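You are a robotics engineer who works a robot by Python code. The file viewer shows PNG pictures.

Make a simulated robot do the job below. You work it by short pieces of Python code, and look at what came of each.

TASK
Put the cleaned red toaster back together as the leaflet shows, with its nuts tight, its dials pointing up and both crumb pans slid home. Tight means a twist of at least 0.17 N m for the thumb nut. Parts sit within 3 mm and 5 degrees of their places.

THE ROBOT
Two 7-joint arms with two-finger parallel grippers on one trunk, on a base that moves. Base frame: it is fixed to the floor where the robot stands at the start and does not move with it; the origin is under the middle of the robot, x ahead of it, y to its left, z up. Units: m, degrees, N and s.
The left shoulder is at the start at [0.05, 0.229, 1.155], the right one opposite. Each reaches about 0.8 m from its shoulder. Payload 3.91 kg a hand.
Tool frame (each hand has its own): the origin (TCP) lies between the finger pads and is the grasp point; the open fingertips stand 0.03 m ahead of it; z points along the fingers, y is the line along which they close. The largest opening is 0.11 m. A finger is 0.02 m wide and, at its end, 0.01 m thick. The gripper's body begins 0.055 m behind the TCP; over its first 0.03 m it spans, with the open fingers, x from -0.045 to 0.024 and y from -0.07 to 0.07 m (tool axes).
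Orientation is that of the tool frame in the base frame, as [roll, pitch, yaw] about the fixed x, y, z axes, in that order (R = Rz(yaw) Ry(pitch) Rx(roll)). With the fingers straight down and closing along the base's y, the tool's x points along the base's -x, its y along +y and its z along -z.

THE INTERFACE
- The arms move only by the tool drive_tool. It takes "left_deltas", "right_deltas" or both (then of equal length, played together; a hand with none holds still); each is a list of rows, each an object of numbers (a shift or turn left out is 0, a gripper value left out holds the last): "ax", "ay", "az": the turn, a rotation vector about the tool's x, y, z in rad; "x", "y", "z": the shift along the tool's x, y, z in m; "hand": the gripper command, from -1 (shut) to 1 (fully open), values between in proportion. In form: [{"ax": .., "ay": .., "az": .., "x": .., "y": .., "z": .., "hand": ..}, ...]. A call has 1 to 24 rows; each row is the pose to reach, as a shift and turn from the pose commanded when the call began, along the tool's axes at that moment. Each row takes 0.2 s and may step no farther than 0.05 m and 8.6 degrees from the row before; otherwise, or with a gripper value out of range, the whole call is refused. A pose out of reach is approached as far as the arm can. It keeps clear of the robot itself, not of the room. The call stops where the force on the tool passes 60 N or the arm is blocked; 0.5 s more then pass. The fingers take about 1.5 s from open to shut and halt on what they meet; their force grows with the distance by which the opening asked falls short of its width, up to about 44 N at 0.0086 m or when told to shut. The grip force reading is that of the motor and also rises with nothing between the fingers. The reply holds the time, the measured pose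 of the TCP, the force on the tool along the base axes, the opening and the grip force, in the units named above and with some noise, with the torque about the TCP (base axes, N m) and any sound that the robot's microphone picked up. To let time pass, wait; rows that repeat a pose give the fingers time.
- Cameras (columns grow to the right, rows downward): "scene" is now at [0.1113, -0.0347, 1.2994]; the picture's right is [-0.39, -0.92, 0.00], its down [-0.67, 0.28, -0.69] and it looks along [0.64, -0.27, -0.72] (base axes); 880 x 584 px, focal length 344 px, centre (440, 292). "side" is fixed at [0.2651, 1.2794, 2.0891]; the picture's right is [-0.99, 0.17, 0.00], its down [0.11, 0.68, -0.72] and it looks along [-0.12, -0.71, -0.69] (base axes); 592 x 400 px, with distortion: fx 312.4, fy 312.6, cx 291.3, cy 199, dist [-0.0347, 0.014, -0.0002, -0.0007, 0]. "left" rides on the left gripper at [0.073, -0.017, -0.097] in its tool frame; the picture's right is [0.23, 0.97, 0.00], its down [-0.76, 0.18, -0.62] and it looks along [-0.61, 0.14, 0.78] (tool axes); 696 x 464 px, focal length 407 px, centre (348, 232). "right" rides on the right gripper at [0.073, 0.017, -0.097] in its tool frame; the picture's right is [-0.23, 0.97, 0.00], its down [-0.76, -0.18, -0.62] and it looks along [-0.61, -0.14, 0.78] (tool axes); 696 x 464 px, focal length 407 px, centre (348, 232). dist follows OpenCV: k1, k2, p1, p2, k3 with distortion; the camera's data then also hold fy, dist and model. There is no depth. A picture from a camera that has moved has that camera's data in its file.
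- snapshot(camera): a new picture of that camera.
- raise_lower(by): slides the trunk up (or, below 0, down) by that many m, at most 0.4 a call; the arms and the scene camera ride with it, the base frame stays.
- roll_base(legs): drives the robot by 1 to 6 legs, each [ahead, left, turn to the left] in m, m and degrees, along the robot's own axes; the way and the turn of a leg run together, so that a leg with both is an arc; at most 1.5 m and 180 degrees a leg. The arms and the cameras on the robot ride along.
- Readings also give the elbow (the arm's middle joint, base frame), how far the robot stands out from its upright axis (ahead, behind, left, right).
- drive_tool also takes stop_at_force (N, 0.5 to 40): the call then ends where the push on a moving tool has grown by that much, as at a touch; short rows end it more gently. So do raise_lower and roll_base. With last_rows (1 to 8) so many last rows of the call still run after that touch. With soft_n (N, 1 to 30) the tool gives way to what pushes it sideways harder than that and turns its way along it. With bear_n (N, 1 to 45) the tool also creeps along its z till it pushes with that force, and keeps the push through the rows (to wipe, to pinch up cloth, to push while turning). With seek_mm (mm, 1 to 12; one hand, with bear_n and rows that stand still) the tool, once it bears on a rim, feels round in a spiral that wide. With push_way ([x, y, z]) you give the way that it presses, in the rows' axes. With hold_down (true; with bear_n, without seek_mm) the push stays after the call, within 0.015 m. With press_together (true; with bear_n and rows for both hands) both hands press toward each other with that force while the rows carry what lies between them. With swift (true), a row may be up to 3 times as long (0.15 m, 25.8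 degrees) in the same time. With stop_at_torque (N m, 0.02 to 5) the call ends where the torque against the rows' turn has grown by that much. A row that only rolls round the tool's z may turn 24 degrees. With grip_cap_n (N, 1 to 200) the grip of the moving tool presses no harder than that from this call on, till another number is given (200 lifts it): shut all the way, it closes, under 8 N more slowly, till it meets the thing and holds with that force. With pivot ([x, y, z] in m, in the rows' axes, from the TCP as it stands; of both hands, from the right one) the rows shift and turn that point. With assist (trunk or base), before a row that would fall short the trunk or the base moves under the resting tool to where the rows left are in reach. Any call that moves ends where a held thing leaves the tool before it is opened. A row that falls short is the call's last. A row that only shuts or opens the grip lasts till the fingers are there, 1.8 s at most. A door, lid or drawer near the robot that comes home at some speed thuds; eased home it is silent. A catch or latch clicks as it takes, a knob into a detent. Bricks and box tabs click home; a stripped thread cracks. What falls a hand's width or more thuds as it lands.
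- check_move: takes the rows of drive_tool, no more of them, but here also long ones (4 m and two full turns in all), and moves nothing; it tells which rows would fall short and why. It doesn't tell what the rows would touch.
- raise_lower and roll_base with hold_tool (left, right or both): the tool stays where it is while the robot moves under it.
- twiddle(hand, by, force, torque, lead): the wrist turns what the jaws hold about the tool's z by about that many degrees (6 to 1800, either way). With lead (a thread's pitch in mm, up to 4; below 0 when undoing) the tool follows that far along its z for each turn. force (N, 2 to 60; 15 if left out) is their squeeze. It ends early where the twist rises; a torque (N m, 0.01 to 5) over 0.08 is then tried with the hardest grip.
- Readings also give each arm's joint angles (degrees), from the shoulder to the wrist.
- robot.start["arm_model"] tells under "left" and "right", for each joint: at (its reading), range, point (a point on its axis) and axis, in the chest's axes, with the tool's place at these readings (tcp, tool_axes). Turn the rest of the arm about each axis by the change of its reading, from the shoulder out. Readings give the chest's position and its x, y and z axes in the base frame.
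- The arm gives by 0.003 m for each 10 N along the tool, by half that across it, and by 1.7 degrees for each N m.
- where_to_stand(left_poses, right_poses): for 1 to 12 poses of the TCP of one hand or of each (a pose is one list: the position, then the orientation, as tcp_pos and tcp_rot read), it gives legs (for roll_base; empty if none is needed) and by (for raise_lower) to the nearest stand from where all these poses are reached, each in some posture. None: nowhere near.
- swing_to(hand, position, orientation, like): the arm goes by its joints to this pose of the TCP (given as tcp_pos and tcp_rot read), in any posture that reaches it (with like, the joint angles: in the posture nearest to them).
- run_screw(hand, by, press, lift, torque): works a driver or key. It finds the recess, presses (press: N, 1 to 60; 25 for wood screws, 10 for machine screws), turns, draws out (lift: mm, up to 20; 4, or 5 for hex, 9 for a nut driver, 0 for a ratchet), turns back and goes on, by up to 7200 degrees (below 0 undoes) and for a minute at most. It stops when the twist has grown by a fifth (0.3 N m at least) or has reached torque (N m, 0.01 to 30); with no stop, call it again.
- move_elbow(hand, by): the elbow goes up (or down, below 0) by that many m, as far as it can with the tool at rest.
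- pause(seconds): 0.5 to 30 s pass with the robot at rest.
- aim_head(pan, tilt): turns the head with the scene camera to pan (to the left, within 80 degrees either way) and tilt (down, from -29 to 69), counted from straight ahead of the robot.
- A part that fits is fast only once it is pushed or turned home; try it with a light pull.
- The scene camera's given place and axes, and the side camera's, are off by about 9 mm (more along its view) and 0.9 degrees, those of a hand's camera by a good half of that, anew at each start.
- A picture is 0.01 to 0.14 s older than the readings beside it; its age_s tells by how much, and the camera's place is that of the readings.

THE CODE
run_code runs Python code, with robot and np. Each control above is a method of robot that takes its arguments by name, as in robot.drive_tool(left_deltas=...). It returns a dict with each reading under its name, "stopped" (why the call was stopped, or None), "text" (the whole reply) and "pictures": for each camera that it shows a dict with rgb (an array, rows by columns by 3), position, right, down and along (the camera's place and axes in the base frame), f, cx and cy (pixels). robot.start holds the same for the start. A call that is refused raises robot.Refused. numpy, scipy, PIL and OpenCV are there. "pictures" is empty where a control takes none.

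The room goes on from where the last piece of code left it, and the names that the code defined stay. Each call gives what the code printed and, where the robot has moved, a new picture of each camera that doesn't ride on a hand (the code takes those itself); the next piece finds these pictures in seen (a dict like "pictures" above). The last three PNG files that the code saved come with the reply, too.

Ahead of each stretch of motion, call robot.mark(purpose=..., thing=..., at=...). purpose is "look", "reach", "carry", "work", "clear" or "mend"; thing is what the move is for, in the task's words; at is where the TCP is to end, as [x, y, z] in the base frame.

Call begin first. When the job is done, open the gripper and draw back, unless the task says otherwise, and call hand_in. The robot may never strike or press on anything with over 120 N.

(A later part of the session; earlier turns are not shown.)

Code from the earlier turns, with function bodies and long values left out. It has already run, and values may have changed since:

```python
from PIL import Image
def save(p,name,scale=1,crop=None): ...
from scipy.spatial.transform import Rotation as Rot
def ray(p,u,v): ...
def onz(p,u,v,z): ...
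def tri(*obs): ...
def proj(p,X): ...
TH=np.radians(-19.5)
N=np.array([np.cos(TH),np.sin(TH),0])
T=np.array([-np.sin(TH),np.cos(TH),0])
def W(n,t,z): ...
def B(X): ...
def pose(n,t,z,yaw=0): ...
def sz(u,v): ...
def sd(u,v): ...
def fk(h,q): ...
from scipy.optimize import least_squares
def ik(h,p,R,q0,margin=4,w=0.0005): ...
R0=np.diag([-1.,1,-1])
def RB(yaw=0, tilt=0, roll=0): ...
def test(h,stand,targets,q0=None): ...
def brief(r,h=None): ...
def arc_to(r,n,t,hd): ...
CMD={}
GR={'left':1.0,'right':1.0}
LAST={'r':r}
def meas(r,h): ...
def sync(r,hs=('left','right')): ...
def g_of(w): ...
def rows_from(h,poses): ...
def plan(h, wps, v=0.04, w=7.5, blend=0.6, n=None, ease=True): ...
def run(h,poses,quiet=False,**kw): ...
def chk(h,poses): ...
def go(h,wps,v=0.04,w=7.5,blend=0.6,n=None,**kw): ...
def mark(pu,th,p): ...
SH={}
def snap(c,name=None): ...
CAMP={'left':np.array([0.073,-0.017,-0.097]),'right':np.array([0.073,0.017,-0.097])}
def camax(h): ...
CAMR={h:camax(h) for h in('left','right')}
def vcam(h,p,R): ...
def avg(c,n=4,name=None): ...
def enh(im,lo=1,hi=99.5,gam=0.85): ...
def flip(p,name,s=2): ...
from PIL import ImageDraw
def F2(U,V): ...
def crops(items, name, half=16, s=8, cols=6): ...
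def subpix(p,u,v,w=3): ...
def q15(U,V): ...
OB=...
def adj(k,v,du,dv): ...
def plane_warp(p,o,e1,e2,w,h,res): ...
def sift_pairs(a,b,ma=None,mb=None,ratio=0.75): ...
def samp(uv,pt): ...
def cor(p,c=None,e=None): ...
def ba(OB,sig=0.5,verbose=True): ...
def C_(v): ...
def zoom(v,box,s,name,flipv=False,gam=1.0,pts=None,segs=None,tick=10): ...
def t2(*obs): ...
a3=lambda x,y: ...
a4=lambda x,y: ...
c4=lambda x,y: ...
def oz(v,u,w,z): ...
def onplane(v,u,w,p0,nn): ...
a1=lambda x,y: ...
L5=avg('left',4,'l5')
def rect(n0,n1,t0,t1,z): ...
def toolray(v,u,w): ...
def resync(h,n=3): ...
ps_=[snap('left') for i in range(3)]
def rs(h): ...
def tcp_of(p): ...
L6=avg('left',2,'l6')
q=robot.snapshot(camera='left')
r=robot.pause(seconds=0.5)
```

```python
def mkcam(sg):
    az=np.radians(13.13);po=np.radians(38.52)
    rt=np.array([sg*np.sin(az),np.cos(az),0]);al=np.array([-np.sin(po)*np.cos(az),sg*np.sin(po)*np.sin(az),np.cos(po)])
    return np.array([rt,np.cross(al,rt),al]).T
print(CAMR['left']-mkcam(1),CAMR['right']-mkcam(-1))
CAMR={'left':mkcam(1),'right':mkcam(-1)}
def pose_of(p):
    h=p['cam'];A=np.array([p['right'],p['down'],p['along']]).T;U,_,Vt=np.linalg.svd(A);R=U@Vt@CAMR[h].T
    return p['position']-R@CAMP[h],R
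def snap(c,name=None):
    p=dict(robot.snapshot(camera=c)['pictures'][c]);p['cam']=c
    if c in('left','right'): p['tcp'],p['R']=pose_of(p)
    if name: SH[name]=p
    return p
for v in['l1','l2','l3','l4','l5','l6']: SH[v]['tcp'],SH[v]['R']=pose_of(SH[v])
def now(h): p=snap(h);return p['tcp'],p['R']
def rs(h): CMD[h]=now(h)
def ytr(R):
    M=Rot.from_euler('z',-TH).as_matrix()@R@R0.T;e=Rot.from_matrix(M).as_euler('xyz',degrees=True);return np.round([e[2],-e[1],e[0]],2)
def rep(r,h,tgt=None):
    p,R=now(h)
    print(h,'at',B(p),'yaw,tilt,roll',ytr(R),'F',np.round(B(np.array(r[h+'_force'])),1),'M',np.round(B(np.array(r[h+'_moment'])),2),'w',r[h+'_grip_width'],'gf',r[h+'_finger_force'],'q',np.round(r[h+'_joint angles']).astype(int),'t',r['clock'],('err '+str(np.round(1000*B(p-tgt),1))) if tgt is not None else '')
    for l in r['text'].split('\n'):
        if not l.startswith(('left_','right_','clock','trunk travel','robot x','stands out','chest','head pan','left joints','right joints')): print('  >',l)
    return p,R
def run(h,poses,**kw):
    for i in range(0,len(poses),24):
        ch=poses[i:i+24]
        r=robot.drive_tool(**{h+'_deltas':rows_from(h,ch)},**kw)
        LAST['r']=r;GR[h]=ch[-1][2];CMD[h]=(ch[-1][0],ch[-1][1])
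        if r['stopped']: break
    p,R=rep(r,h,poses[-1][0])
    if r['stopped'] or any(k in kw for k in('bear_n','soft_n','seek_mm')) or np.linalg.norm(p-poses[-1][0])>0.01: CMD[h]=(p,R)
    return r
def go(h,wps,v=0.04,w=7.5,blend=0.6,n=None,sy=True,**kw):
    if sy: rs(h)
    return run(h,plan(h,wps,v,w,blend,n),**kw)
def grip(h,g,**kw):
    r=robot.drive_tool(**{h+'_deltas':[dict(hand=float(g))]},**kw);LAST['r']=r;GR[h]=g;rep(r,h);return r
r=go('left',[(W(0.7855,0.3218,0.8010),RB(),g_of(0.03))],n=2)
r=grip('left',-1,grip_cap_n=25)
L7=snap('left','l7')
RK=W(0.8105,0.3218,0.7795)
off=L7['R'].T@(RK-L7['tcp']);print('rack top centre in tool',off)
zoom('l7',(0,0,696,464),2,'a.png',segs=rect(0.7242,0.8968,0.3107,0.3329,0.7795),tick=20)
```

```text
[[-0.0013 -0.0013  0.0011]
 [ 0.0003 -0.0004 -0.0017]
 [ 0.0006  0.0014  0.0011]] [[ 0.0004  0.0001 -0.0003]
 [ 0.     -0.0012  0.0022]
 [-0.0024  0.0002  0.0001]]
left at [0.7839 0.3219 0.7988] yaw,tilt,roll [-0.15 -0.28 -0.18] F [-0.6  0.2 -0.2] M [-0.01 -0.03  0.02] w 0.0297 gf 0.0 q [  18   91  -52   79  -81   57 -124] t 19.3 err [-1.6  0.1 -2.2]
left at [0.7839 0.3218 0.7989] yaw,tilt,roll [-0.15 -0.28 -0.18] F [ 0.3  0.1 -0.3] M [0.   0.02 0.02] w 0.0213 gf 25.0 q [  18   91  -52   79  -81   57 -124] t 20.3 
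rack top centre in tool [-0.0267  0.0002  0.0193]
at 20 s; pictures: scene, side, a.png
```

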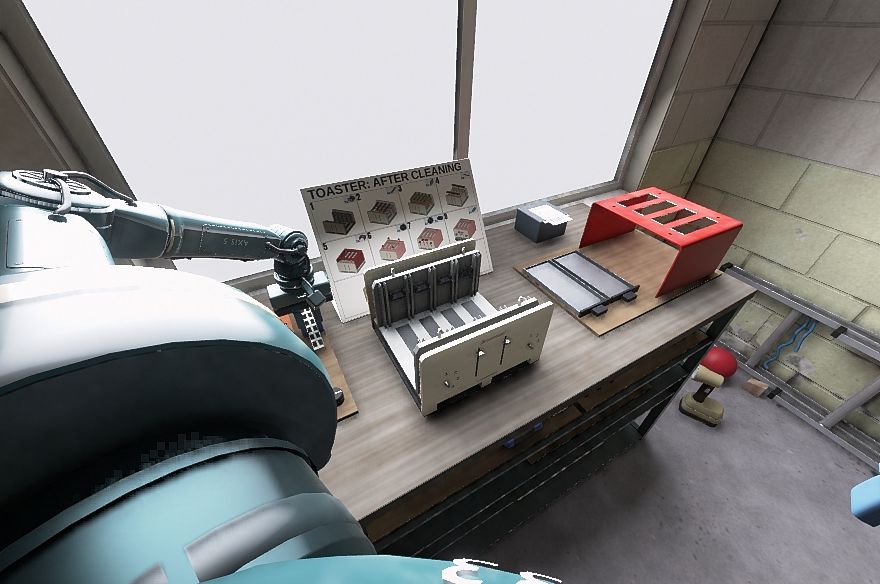

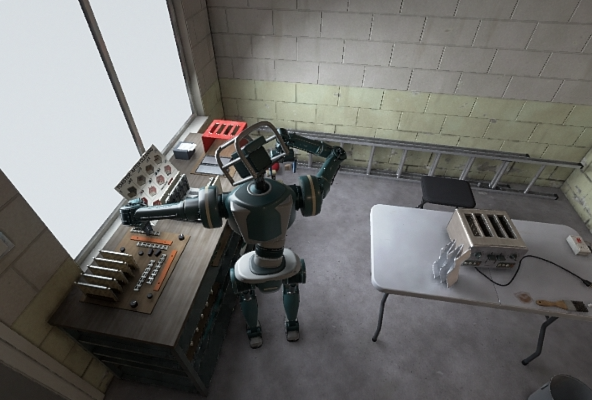

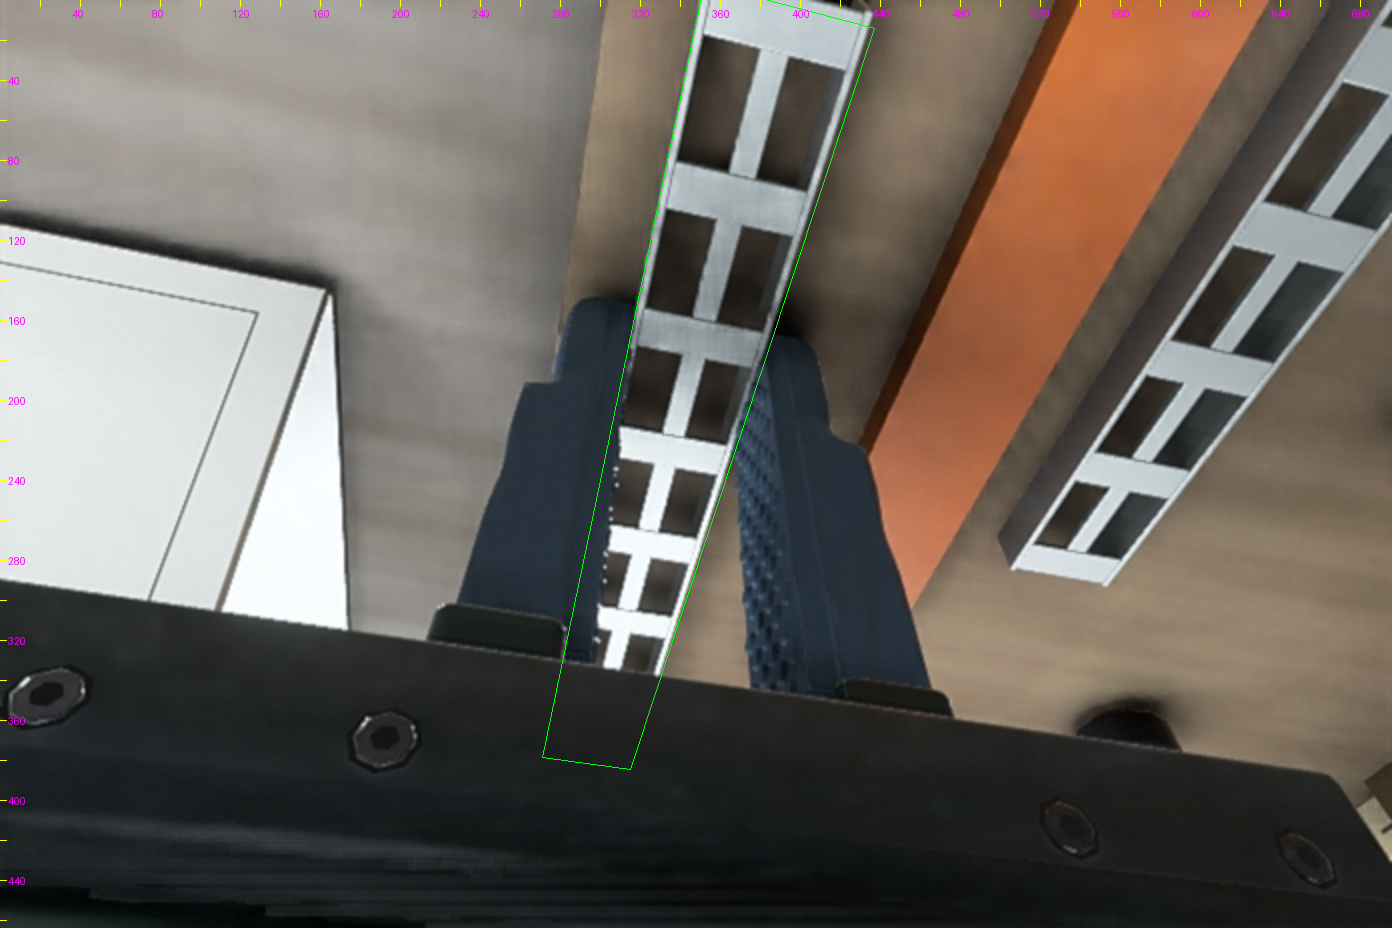

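```python
def add(k,v,u,w,sp=0):
    OB.setdefault(k,{})[v]=subpix(SH[v],u,w,sp) if sp else (u,w)
add('rackB_fl','l5',466,216.5,3);add('rackB_fr','l5',439,210.5,0);add('rackB_fl','l6',545.5,294.5,3);add('rackB_fr','l6',499,286,3);add('rackB_fl','l7',553,292,3);add('rackB_fr','l7',506,284,3)
add('rackA_nl','l5',381.3,47.2);add('rackA_nr','l5',339,36.8);add('rackA_nl','l6',432,8)
add('lfc','l5',209,128,3);add('lfc','l6',118,156.5,3);add('lfc','l7',129,156,3)
add('barF_r','l5',359.5,260.5,3);add('barF_r','l6',371,343,0);del OB['barF_r']['l6']
add('rAfl','l5',318.3,284.6);add('rAfr','l5',289.7,280);add('rAfl','l1',470+946/7,70+687/7);add('rAfr','l1',470+833/7,70+787/7)
OB['rackA_nl']['l1']=(470+186/7,70+113/7);OB['rackA_nr']['l1']=(470+76/7,70+241/7)
it=[(k+' '+v,SH[v],*uv) for k in OB for v,uv in OB[k].items() if v in('l5','l6','l7')]
crops(it,'a.png',12,8,8)
PT=ba(OB)
for k in PT:
    if not k.startswith('lfl') and not k.startswith('lfs'): print(k,B(PT[k]))
zoom('l7',(340,0,460,60),10,'b.png',segs=rect(0.7242,0.8968,0.3107,0.3329,0.7795))
zoom('l6',(340,0,460,60),10,'c.png',segs=rect(0.7242,0.8968,0.3107,0.3329,0.7795))
```

```text
left mm [ 1.7 -0.7  0.1] +- [0.6 1.  1. ] deg [ 0.44  0.17 -0.15] +- [0.08 0.06 0.07]
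right mm [ 0.  0. -0.] +- [4. 4. 4.] deg [ 0. -0. -0.] +- [0.4 0.4 0.4]
scene mm [-1.2 -2.9 -1.2] +- [5.  5.3 6.2] deg [ 0.63  0.14 -0.26] +- [0.35 0.34 0.21]
l1 37 rms 0.19 worst rackB_fr 0.9 e [ 0.   0.1 -0.2] [-0.03  0.02 -0.01]
l2 80 rms 0.07 worst lfl355 0.4 e [-0.1 -0.1 -0. ] [ 0.01 -0.01 -0.01]
l3 56 rms 0.12 worst lfl355 0.5 e [ 0.2 -0.1  0.1] [ 0.02  0.01 -0.01]
l4 13 rms 0.16 worst d4L 0.5 e [-0.1 -0.1  0.1] [ 0.02 -0.02  0.01]
l5 8 rms 0.82 worst rackB_fr 3.1 e [ 0.2 -0.1 -0. ] [0.01 0.01 0.01]
l6 4 rms 0.27 worst lfc 0.6 e [ 0.2 -0.7  0.3] [0.04 0.01 0.01]
l7 3 rms 0.35 worst lfc 0.7 e [-0.3  1.  -0.3] [-0.06 -0.02 -0.  ]
s4 25 rms 0.12 worst lfs499 0.3 e [-0. -0. -0.] [ 0.  0. -0.]
d1L [0.6872 0.1685 0.7945]
d1R [0.6873 0.1385 0.7944]
d2L [0.6875 0.1143 0.7947]
d2R [0.6875 0.0843 0.7946]
d3L [0.6877 0.0604 0.7943]
d3R [0.6877 0.0305 0.7947]
d4L [0.6878 0.0065 0.7957]
d4R [ 0.6881 -0.0241  0.7931]
studBL [0.711  0.1534 0.9285]
studFL [0.5248 0.1539 0.9292]
dial [0.5948 0.3188 0.7904]
holeN [0.6693 0.3698 0.7779]
holeF [0.8315 0.3699 0.777 ]
matFR [0.557  0.2983 0.7684]
rackA_nl [0.7236 0.333  0.7792]
rackA_nr [0.7238 0.311  0.7792]
rackB_fl [0.812  0.4172 0.7791]
rackB_fr [0.812  0.3957 0.7791]
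barF_l [0.8668 0.3811 0.778 ]
barF_r [0.8678 0.358  0.777 ]
lfc [0.793  0.2472 0.7688]
rAfl [0.8974 0.3334 0.7787]
rAfr [0.8964 0.3114 0.78  ]
at 20 s; pictures: a.png, b.png, c.png
```

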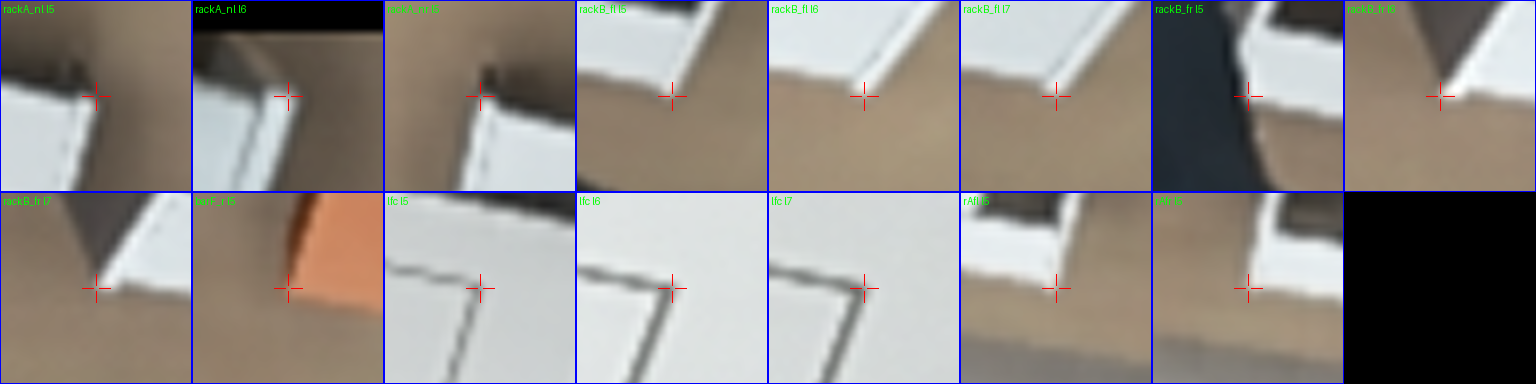

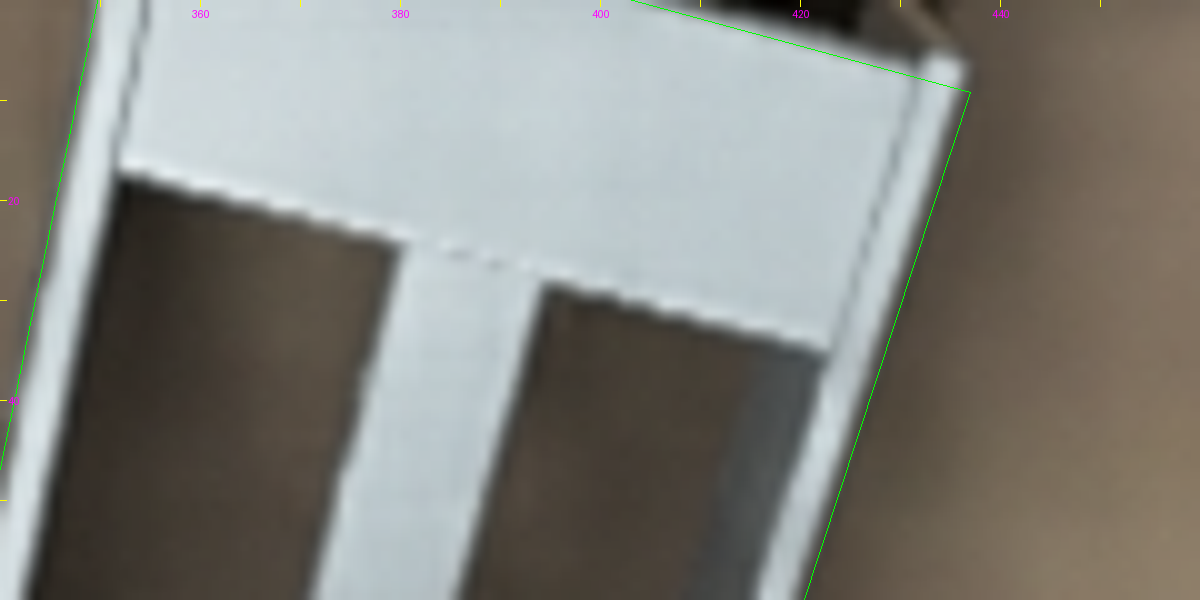

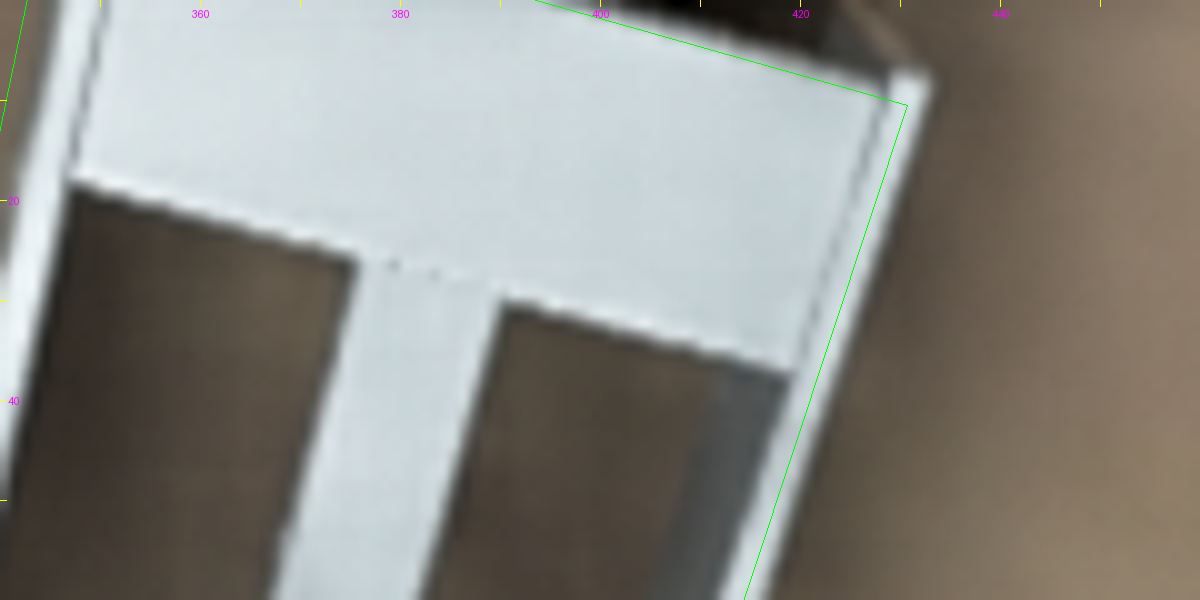

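```python
del OB['rackB_fr']['l5']
r=LAST['r'];pm,Rm=meas(r,'left');print('reading',B(pm),ytr(Rm),'pic',B(L7['tcp']),ytr(L7['R']))
print('l6 pic',B(SH['l6']['tcp']),ytr(SH['l6']['R']))
print(ytr(Rot.from_euler('xyz',[179.7,0,161.0],degrees=True).as_matrix()))
for k in('lfc','rackB_fl'):
    print(k,[proj(cor(SH[v]),PT[k]) for v in('l6','l7')],OB[k]['l6'],OB[k]['l7'])
print(r['chest position'],r['chest axes'])
```

```text
reading [0.7836 0.3209 0.8   ] [-0.1 -0.3 -0.2] pic [0.7839 0.3218 0.7989] [-0.15 -0.28 -0.18]
l6 pic [0.7846 0.3236 0.7995] [0.45 0.1  0.3 ]
[ 0.5 -0.   0.3]
lfc [array([119.7727, 154.0214]), array([127.0018, 159.9214])] (118.09420013427734, 156.649658203125) (129.14077758789062, 156.32151794433594)
rackB_fl [array([545.7764, 293.1278]), array([552.4738, 296.7955])] (545.9033203125, 295.4361267089844) (552.84716796875, 293.4916687011719)
[0.2293, 0.349, 1.1578] [[-0.0029, -1.0, 0.0], [1.0, -0.0029, 0.0], [0.0, 0.0, 1.0]]
at 20 s; pictures: none, as the robot has not moved
```

```python
from scipy.ndimage import map_coordinates, gaussian_filter
RBm=Rot.from_euler('z',TH).as_matrix()
def TB(n,t,z,yaw=0): return (RBm@Rot.from_euler('z',yaw,degrees=True).as_matrix(),W(n,t,z))
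def tp(T_,X): return np.asarray(X)@T_[0].T+T_[1]
def tinv(T_): return (T_[0].T,-T_[0].T@T_[1])
def tmul(A,B_): return (A[0]@B_[0],A[0]@B_[1]+A[1])
def showT(T_): 
    e=Rot.from_matrix(RBm.T@T_[0]).as_euler('xyz',degrees=True);return f'{B(T_[1])} rx,ry,yaw {np.round(e,2)}'
def hidden(o,X,occ):
    hid=np.zeros(len(X),bool)
    for T_,lo,hi in occ:
        Ti=tinv(T_);a=tp(Ti,o);d=tp(Ti,X)-a;d=np.where(abs(d)<1e-9,1e-9,d)
        t1=(np.array(lo)-a)/d;t2=(np.array(hi)-a)/d
        tn=np.minimum(t1,t2).max(1);tf=np.maximum(t1,t2).min(1)
        L=np.linalg.norm(d,axis=1)
        hid|=(tn<tf)&(tf>0)&(tn<1-0.0015/L)&((np.minimum(tf,1)-tn)*L>0.0002)
    return hid
def gripocc(p,w):
    if 'R' not in p: return []
    T_=(p['R'],p['tcp']);h=w/2
    return [(T_,(-.014,h-.002,-.06),(.014,h+.013,.032)),(T_,(-.014,-h-.013,-.06),(.014,-h+.002,.032)),(T_,(-.015,h,-.06),(.016,h+.021,.012)),(T_,(-.015,-h-.021,-.06),(.016,-h,.012)),(T_,(-.05,-.1,-.09),(.027,.1,-.0535))]
def fit(views,segs,T0,sig=(.003,.003,.003,.01,.01,.02),boxes=(),occ=(),search=(7,4,2.5),step=0.003,thr=5,name=None,box=None,s=2,quiet=False,gam=1.0):
    # segs: (a,b[,side]) in object frame. views: list of pictures. Returns object pose.
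    if not isinstance(views,list): views=[views]
    views=[SH[v] if isinstance(v,str) else v for v in views]
    pts=[];dirs=[]
    for sg in segs:
        a,b=np.array(sg[0],float),np.array(sg[1],float);L=np.linalg.norm(b-a);k=max(1,int(L/step))
        for f in (np.arange(k)+.5)/k: pts.append(a+f*(b-a));dirs.append((b-a)/L)
    pts=np.array(pts);dirs=np.array(dirs);sig=np.array(sig)
    def mk(x): return (T0[0]@Rot.from_rotvec(x[3:]).as_matrix(),T0[1]+T0[0]@x[:3])
    x=np.zeros(6);ims=[gaussian_filter(np.sqrt(p['rgb'].astype(np.float32)/255)*255,(0.6,0.6,0)) for p in views]
    for sr in search:
        T_=mk(x);data=[]
        for p,im in zip(views,ims):
            c=C_(p);X=tp(T_,pts);uv=proj(c,X);d=proj(c,tp(T_,pts+dirs*1e-4))-uv;d/=np.linalg.norm(d,axis=1)[:,None];nr=np.c_[-d[:,1],d[:,0]]
            H,Wd=im.shape[:2]
            ok=(uv[:,0]>2)&(uv[:,0]<Wd-2)&(uv[:,1]>2)&(uv[:,1]<H-2)&((X-c['position'])@c['along']>0.02)
            ok&=~hidden(c['position'],X,list(occ)+gripocc(p,p.get('w',0.11))+[(T_,lo,hi) for lo,hi in boxes])
            ts=np.arange(-sr-1,sr+1.01,0.25);prof=0
            for al in(-1,0,1):
                q=uv[:,None,:]+ts[None,:,None]*nr[:,None,:]+al*d[:,None,:]-.5
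                prof=prof+np.stack([map_coordinates(im[...,ch],[q[...,1],q[...,0]],order=1,mode='nearest') for ch in range(3)],-1)/3
            g=np.linalg.norm(prof[:,4:]-prof[:,:-4],axis=2)/np.sqrt(3);tt=ts[2:-2]
            pk=np.zeros_like(g,bool);pk[:,1:-1]=(g[:,1:-1]>=g[:,2:])&(g[:,1:-1]>=g[:,:-2])
            j=(g*pk*np.exp(-.5*(tt/sr)**2)).argmax(1);j=np.clip(j,1,len(tt)-2);ii=np.arange(len(j))
            den=g[ii,j-1]-2*g[ii,j]+g[ii,j+1];de=np.where(den<-1e-6,.5*(g[ii,j-1]-g[ii,j+1])/np.minimum(den,-1e-6),0)
            ok&=(g[ii,j]>thr)&pk[ii,j]
            data.append((c,pts[ok],(uv+(tt[j]+.25*np.clip(de,-1,1))[:,None]*nr)[ok],nr[ok]))
        def res(x):
            T_=mk(x);return np.concatenate([((proj(c,tp(T_,P_))-m)*n_).sum(1) for c,P_,m,n_ in data])
        sc=max(0.6,sr/4)
        def f(x):
            e=res(x)/sc;return np.r_[np.sign(e)*np.sqrt(np.log1p(e*e)),x/sig]
        sol=least_squares(f,x,x_scale=0.001);x=sol.x
    T_=mk(x);e=res(x)
    if not quiet: print('fit',showT(T_),'n',len(e),'med px',round(float(np.median(abs(e))),2) if len(e) else None,'sd',np.round(1000*np.sqrt(np.diag(np.linalg.inv(sol.jac.T@sol.jac)))[:3],2))
    if name:
        p=views[0];H,Wd=p['rgb'].shape[:2];bx=box or(0,0,Wd,H)
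        zoom(p,bx,s,name,tick=20,gam=gam);im=Image.open(name);d=ImageDraw.Draw(im)
        c,P_,m,n_=data[0]
        for (u,v),ee in zip(proj(c,tp(T_,P_)),e):
            u=(u-bx[0])*s;v=(v-bx[1])*s;d.ellipse([u-1,v-1,u+1,v+1],fill=(0,255,0) if abs(ee)<1 else (255,0,0))
        im.save(name)
    return T_
def rsegs(x0,x1,y0,y1,z,m=0.001):
    return [((x0+m,y0,z),(x1-m,y0,z)),((x0+m,y1,z),(x1-m,y1,z)),((x0,y0+m,z),(x0,y1-m,z)),((x1,y0+m,z),(x1,y1-m,z))]
# chassis frame: origin at wall-top level, between the studs
ZF=-0.1155
CHS=[]
for y in(-.081,-.027,.027,.081): CHS+=rsegs(-.0695,.0695,y-.015,y+.015,ZF)
for sx in(-1,1):
    for y in(-.081,-.027,.027,.081): CHS+=[((sx*.088,y-.018,0),(sx*.088,y+.018,0))]
    CHS+=[((sx*.098,-.07,0),(sx*.098,.07,0))]
CHB=[((.088,-.124,-.13),(.098,.124,0)),((-.098,-.124,-.13),(-.088,.124,0)),((.122,-.134,-.15),(.128,.134,.012)),((-.128,-.134,-.15),(-.122,.134,.012))]
for sx in(-1,1):
    for y in(-.108,-.054,0,.054,.108): CHB.append(((min(sx*.079,sx*.088),y-.007,-.12),(max(sx*.079,sx*.088),y+.007,0)))
    for y in(-.081,-.027,.027,.081): CHB.append(((min(sx*.075,sx*.088),y-.016,-.043),(max(sx*.075,sx*.088),y+.016,-.03)))
CH=TB(0.618,0.0723,0.910)
for v,nm in[('l1','a.png'),('l3','b.png'),('l4','c.png')]: fit(v,CHS,CH,boxes=CHB,name=nm,sig=(.003,.003,.003,.003,.003,.01))
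```

```text
fit [0.6183 0.0715 0.9097] rx,ry,yaw [0.24 0.13 0.15] n 515 med px 0.24 sd [0.08 0.18 0.22]
fit [0.6187 0.0722 0.9095] rx,ry,yaw [-0.01  0.16  0.15] n 168 med px 0.36 sd [0.12 0.38 0.4 ]
fit [0.6184 0.0724 0.9109] rx,ry,yaw [-0.04  0.19  0.04] n 474 med px 0.22 sd [0.05 0.24 0.18]
at 20 s; pictures: a.png, b.png, c.png
```

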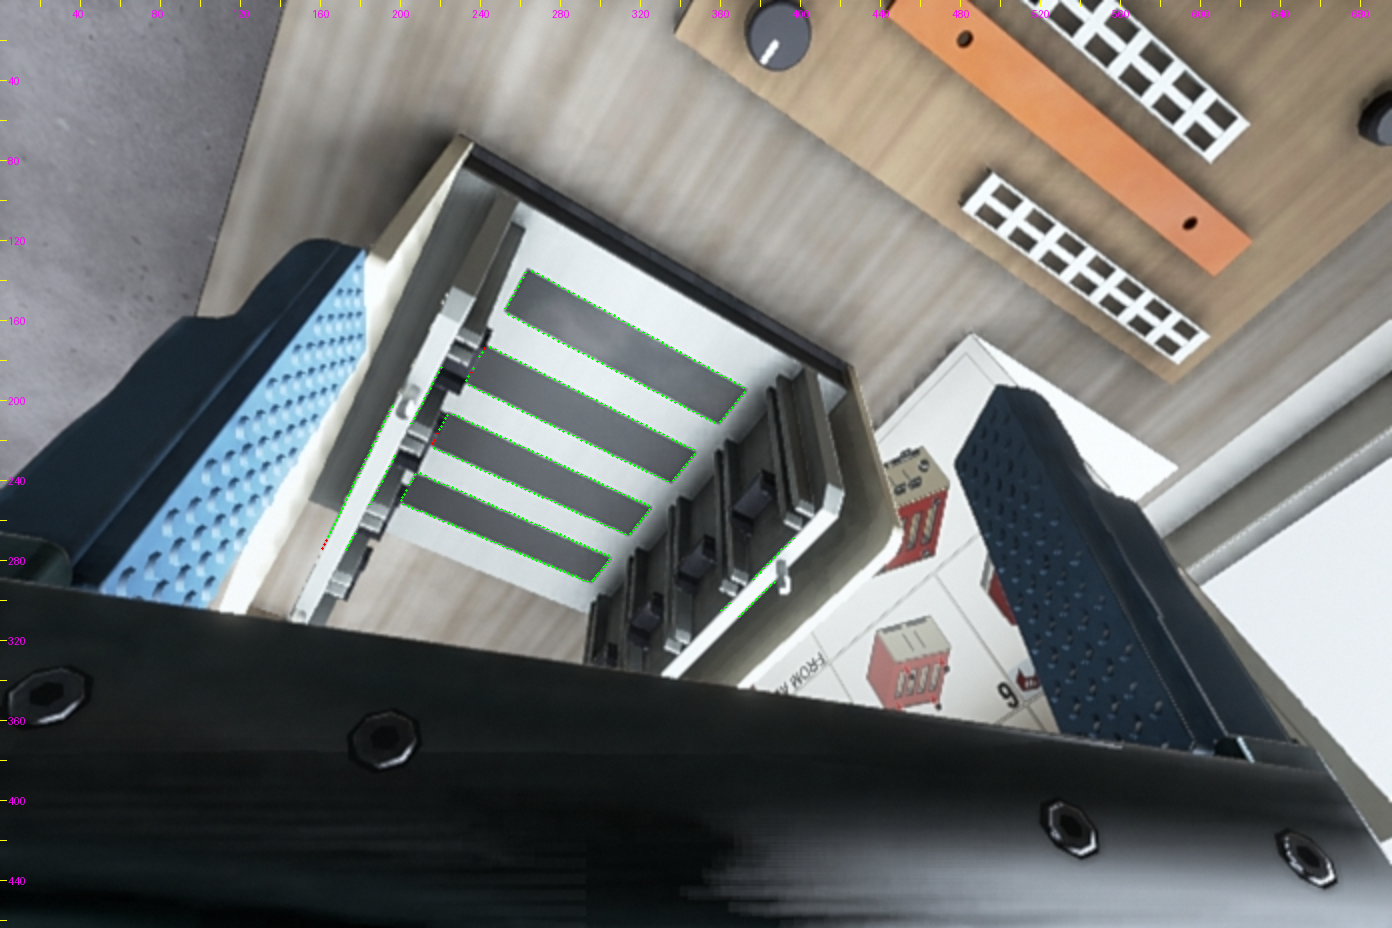

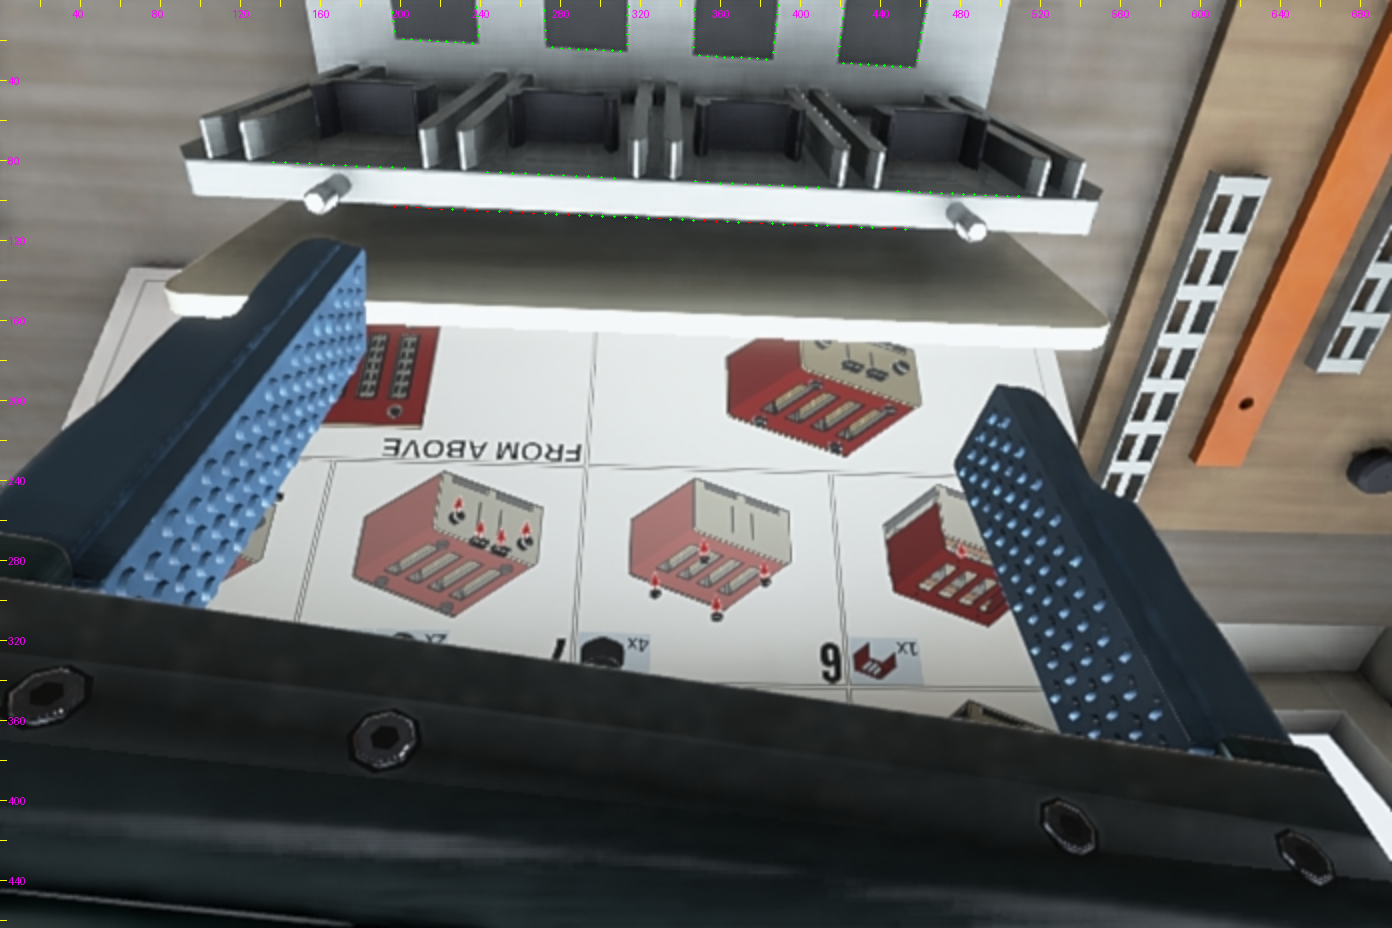

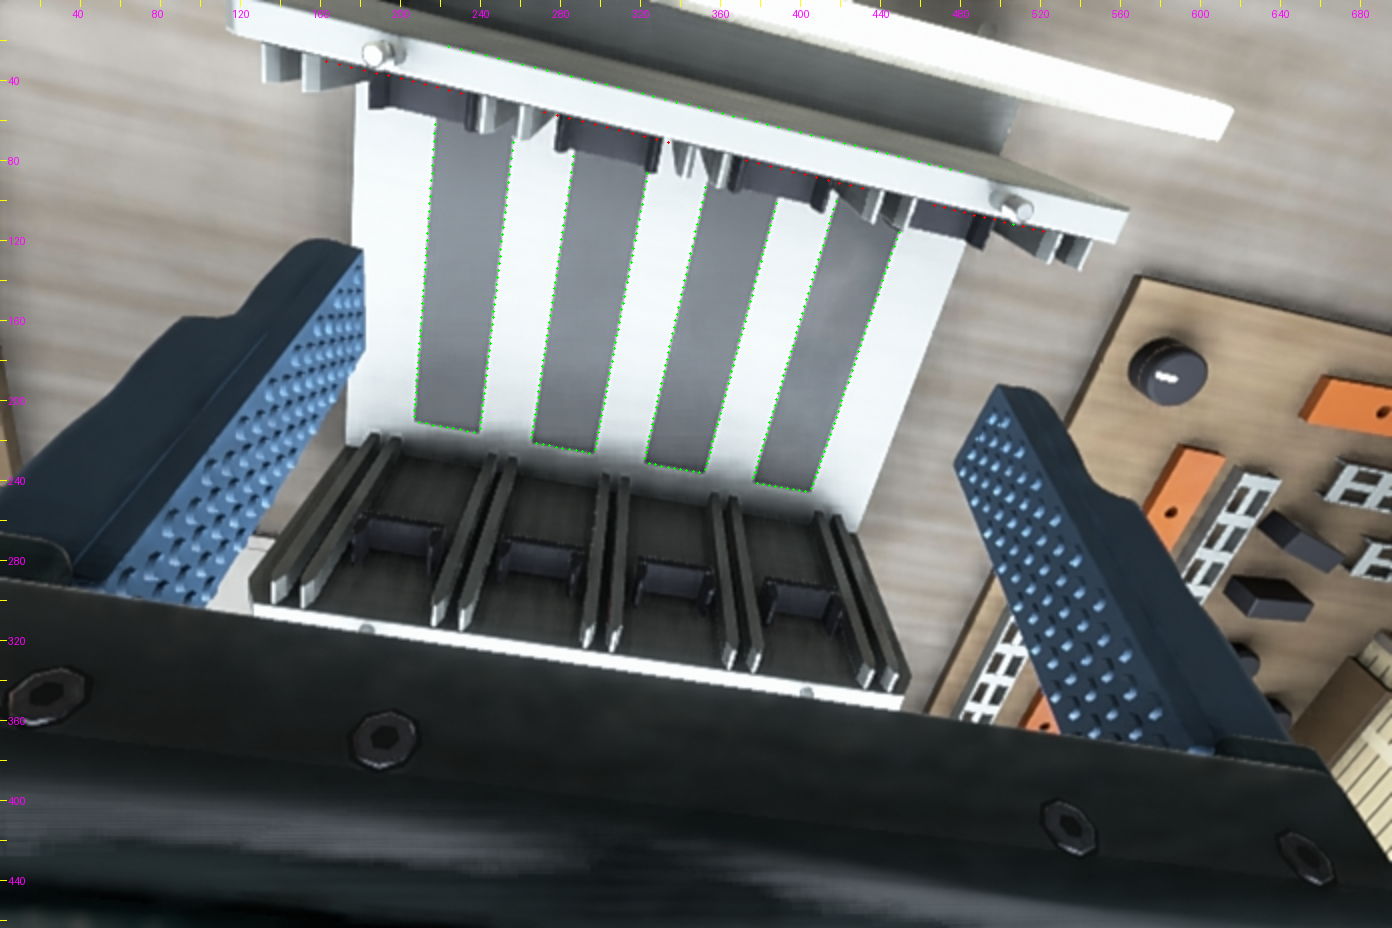

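```python
def ortho(v,n0,n1,t0,t1,z,res=0.00025,name=None,grid=0.01,gam=1.0):
    # picture: up = +n, right = -t
    c=C_(v);w=int(round((t1-t0)/res));h=int(round((n1-n0)/res))
    a,_=plane_warp(c,W(n1,t1,z),-T,-N,w,h,res)
    if name:
        im=Image.fromarray((255*(a/255.)**gam).astype(np.uint8));d=ImageDraw.Draw(im)
        for n in np.arange(np.ceil(n0/grid),n1/grid)*grid:
            y=(n1-n)/res;d.line([0,y,8,y],fill=(255,0,255));d.text((10,y-5),f'{n:.3f}',fill=(255,0,255))
        for t in np.arange(np.ceil(t0/grid),t1/grid)*grid:
            x=(t1-t)/res;d.line([x,0,x,8],fill=(255,0,255));d.text((x-14,10),f'{t:.3f}',fill=(255,0,255))
        im.save(name)
    return a
def edges1d(prof,x,thr=6):
    g=np.gradient(gaussian_filter(prof.astype(float),1.5));o=[]
    for i in range(1,len(g)-1):
        if abs(g[i])>thr and abs(g[i])>=abs(g[i-1]) and abs(g[i])>abs(g[i+1]): o.append((round(float(x[i]),4),int(g[i])))
    return o
for v in('l5','l1','l7'):
    a=ortho(v,0.71,0.91,0.30,0.345,0.7792,0.0002).mean(2);ns=0.91-(np.arange(a.shape[0])+.5)*.0002;ts=0.345-(np.arange(a.shape[1])+.5)*.0002
    print(v,edges1d(a[:,(ts>0.326)&(ts<0.329)].mean(1),ns,3))
    print(v,edges1d(a[(ns>0.737)&(ns<0.743)].mean(0),ts,3))
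```

```text
l5 [(0.8967, 10), (0.8893, -17), (0.8731, 18), (0.8657, -20), (0.8495, 19), (0.8421, -21), (0.8259, 21), (0.8185, -24), (0.8023, 23), (0.7949, -25), (0.7787, 24), (0.7715, -27), (0.7551, 26), (0.7479, -30), (0.7313, 28), (0.7243, -31)]
l5 [(0.3329, 27), (0.3317, -29), (0.3239, 31), (0.3199, -29), (0.3123, 31), (0.3109, -23)]
l1 [(0.8967, 9), (0.8891, -15), (0.8733, 16), (0.8655, -17), (0.8497, 16), (0.8421, -17), (0.8261, 14), (0.8183, -17), (0.8025, 15), (0.7947, -18), (0.7785, 17), (0.7709, -18), (0.7551, 14), (0.7471, -19), (0.7313, 18), (0.7235, -19)]
l1 [(0.3333, 19), (0.3315, -20), (0.3243, 20), (0.3199, -20), (0.3127, 20), (0.3109, -11)]
l7 [(0.8619, 4), (0.8607, -3), (0.8487, 26), (0.8413, -30), (0.8399, 3), (0.8251, 28), (0.8179, -32), (0.8015, 32), (0.7945, -36), (0.7779, 23), (0.7711, -20), (0.7545, 27), (0.7475, -32), (0.7309, 32), (0.7239, -39)]
l7 [(0.3327, 29), (0.3317, -26), (0.3237, 30), (0.3197, -27), (0.3121, 38), (0.3109, -26)]
at 20 s; pictures: none, as the robot has not moved
```

```python
CHS=[]
for y in(-.081,-.027,.027,.081): CHS+=rsegs(-.0695,.0695,y-.015,y+.015,ZF)
for sx in(-1,1):
    for y in(-.081,-.027,.027,.081): CHS+=[((sx*.0884,y-.018,0),(sx*.0884,y+.018,0))]
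    CHS+=[((sx*.0976,-.07,0),(sx*.0976,.07,0))]
RKS=[]
for k in range(-3,4):
    for sy_ in(-1,1):
        x=k*.0236
        RKS+=[((x-.0082,sy_*.003,0),(x-.0082,sy_*.009,0)),((x+.0082,sy_*.003,0),(x+.0082,sy_*.009,0)),((x-.007,sy_*.002,0),(x+.007,sy_*.002,0))]
RKS+=[((-.0862,-.009,0),(-.0862,.009,0)),((.0862,-.009,0),(.0862,.009,0))]
RKB=((-.087,-.0115,-.0105),(.087,.0115,0.0005))
_snap=snap
def snap(c,name=None):
    p=_snap(c,name)
    if c in('left','right'): p['w']=LAST['r'][c+'_grip_width']
    return p
SH['l7']['w']=0.0213;SH['l5']['w']=0.0377
fit('l5',RKS,TB(0.8104,0.3219,0.7792),step=0.002,search=(4,2.5),sig=(.003,.003,.002,.003,.003,.02))
Tr=fit('l7',RKS,TB(0.8104,0.3219,0.7792),step=0.002,search=(5,3),sig=(.003,.003,.002,.01,.01,.02))
def inhand(p,T_): return tmul(tinv((p['R'],p['tcp'])),T_)
IH=inhand(SH['l7'],Tr);print('in hand',IH[1],np.degrees(Rot.from_matrix(R0.T@IH[0]).as_rotvec()))
CH=TB(0.6184,0.0722,0.910,0.1)
def tool_for(Tobj,IH): 
    T_=tmul(Tobj,tinv(IH));return T_[1],T_[0]
def chT(C,x,y,z,yaw=0): return tmul(C,(Rot.from_euler('z',yaw,degrees=True).as_matrix(),np.array([x,y,z])))
ph,Rh=tool_for(chT(CH,0,-.081,0.047),IH);print(B(ph),ytr(Rh))
mark('carry','bread rack 1',tool_for(chT(CH,0,-.081,-0.029),IH)[0])
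r=go('left',[(W(0.78,0.322,0.85),RB()),(W(0.72,0.31,0.985),RB()),(W(0.61,0.10,0.995),RB()),(ph,Rh)],blend=0.8)
def hover_rack(IH,C,name='a.png'):
    p=avg('left',2,'h');T_=fit(p,RKS,tmul((p['R'],p['tcp']),IH),step=0.002,search=(5,3),sig=(.002,.002,.002,.02,.02,.02))
    I2=inhand(p,T_);print('in hand',I2[1],np.round(np.degrees(Rot.from_matrix(R0.T@I2[0]).as_rotvec()),2))
    C2=fit(p,CHS,C,boxes=CHB,occ=[(T_,*RKB)]+[(chT(C,0,y,-.029),*RKB) for y in DONE],name=name,sig=(.003,.003,.003,.002,.002,.01))
    print('rack in chassis',tmul(tinv(C2),T_)[1])
    return p,I2,C2
DONE=[]
p,IH,C2=hover_rack(IH,CH)
```

```text
fit [0.8103 0.322  0.7794] rx,ry,yaw [0.   0.03 0.13] n 164 med px 0.22 sd [0.16 0.06 0.33]
fit [0.81   0.3219 0.7789] rx,ry,yaw [-0.04  0.21  0.17] n 88 med px 0.14 sd [0.13 0.06 0.21]
in hand [-0.0263  0.0003  0.0198] [ 0.1398 -0.0718  0.3196]
[ 0.5923 -0.0089  0.9769] [-0.22 -0.07 -0.14]
left at [ 0.5936 -0.0069  0.9816] yaw,tilt,roll [-0.02  0.03 -0.24] F [-0.1 -0.3 -0.5] M [-0.    0.01  0.02] w 0.0209 gf 25.2 q [  74   44  -60   74 -107  104  -85] t 24.0 err [1.3 2.1 4.7]
fit [ 0.619  -0.0065  0.9608] rx,ry,yaw [-0.05  0.04  0.29] n 88 med px 0.27 sd [0.17 0.06 0.23]
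in hand [-0.0253  0.0005  0.0207] [0.19 0.06 0.31]
fit [0.6172 0.0728 0.9096] rx,ry,yaw [-0.04  0.04  0.17] n 270 med px 0.18 sd [0.05 0.17 0.2 ]
rack in chassis [ 0.0015 -0.0793  0.0512]
at 24 s; pictures: scene, side, a.png
```

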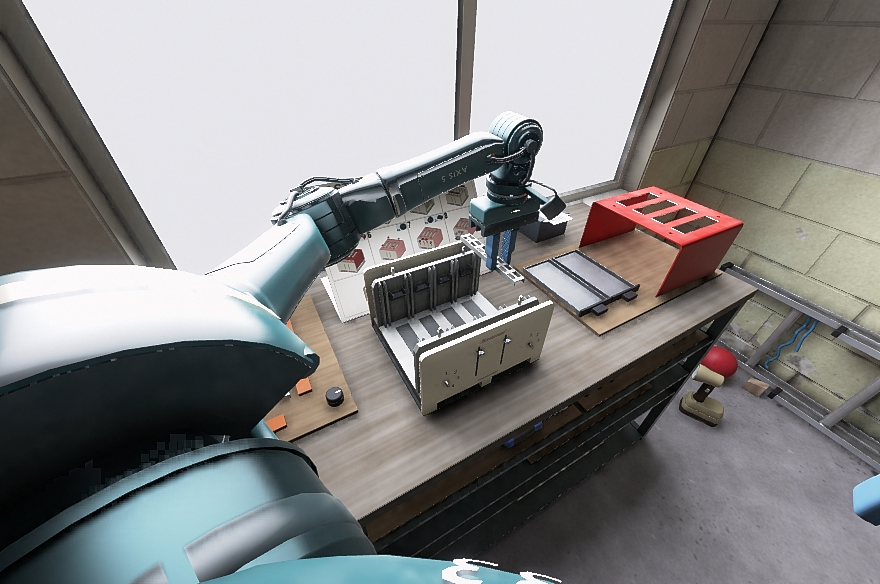

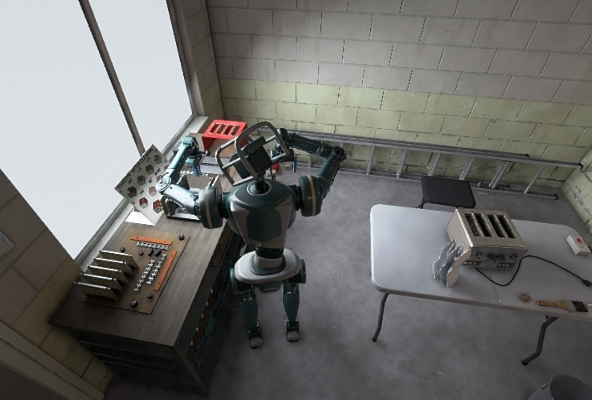

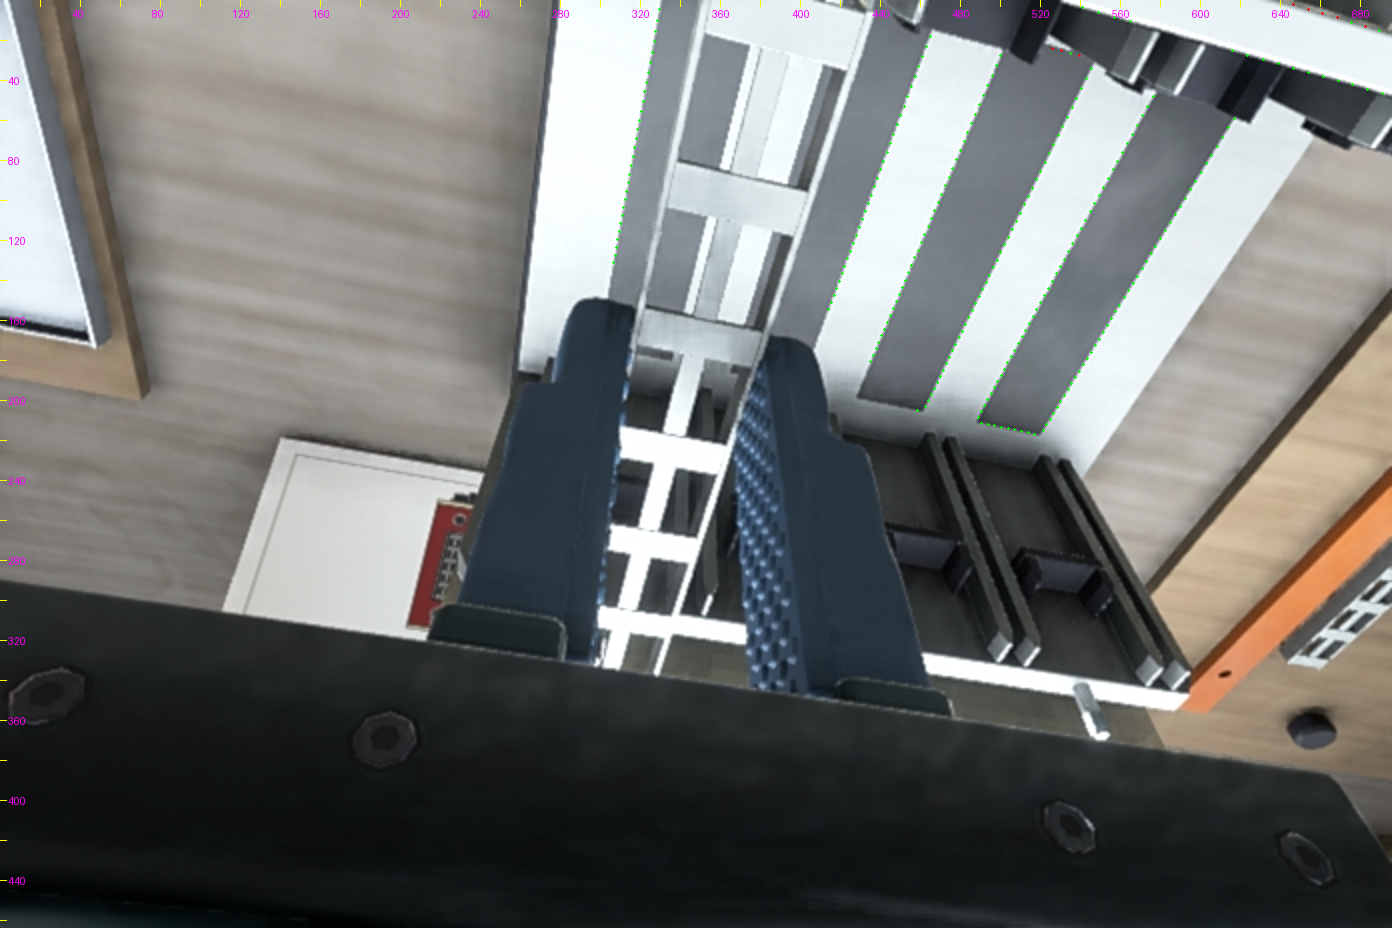

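```python
IH=(R0@Rot.from_euler('z',0.3,degrees=True).as_matrix(),np.array([-0.026,0.0003,0.0203]))
def goto_rel(h,p,C,Tobj_in_C,IH,via=None,**kw):
    # p: picture taken at rest now; C: target pose fitted in that picture
    CMD[h]=(p['tcp'],p['R']);pt,Rt=tool_for(tmul(C,Tobj_in_C),IH)
    wps=[(pt,Rt)]
    if via is not None: wps=[(tool_for(tmul(C,v_),IH)) for v_ in via]+wps
    return go(h,wps,sy=False,**kw)
def L_(x,y,z,yaw=0): return (Rot.from_euler('z',yaw,degrees=True).as_matrix(),np.array([x,y,z],float))
def flat(C): 
    e=Rot.from_matrix(RBm.T@C[0]).as_euler('xyz',degrees=True);return (TB(0,0,0,e[2])[0],C[1])
r=goto_rel('left',p,C2,L_(0,-.081,0.013),IH,via=[L_(0,-.081,0.035)],v=0.02)
def see_ch(IH,C,name='a.png',held=RKB):
    p=avg('left',2,'h');T_=tmul((p['R'],p['tcp']),IH)
    C2=fit(p,CHS,C,boxes=CHB,occ=[(T_,*held)]+[(chT(C,0,y,-.029),*RKB) for y in DONE],name=name,sig=(.003,.003,.003,.002,.002,.01))
    X=tmul(tinv(C2),T_);print('part in chassis',X[1],np.round(Rot.from_matrix(X[0]).as_euler('xyz',degrees=True),2))
    return p,C2
p,C2=see_ch(IH,C2)
```

```text
left at [ 0.5914 -0.0106  0.9411] yaw,tilt,roll [-0.06 -0.04 -0.16] F [-0.1 -0.3  0.1] M [ 0.   -0.01 -0.02] w 0.0209 gf 25.5 q [  70   44  -61   73 -108  100  -85] t 25.0 err [-0.1 -2.1 -1.8]
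fit [0.6183 0.072  0.9099] rx,ry,yaw [-0.04  0.06  0.06] n 277 med px 0.19 sd [0.05 0.14 0.18]
part in chassis [-0.001  -0.0823  0.0108] [-0.12 -0.01  0.18]
at 25 s; pictures: scene, side, a.png
```

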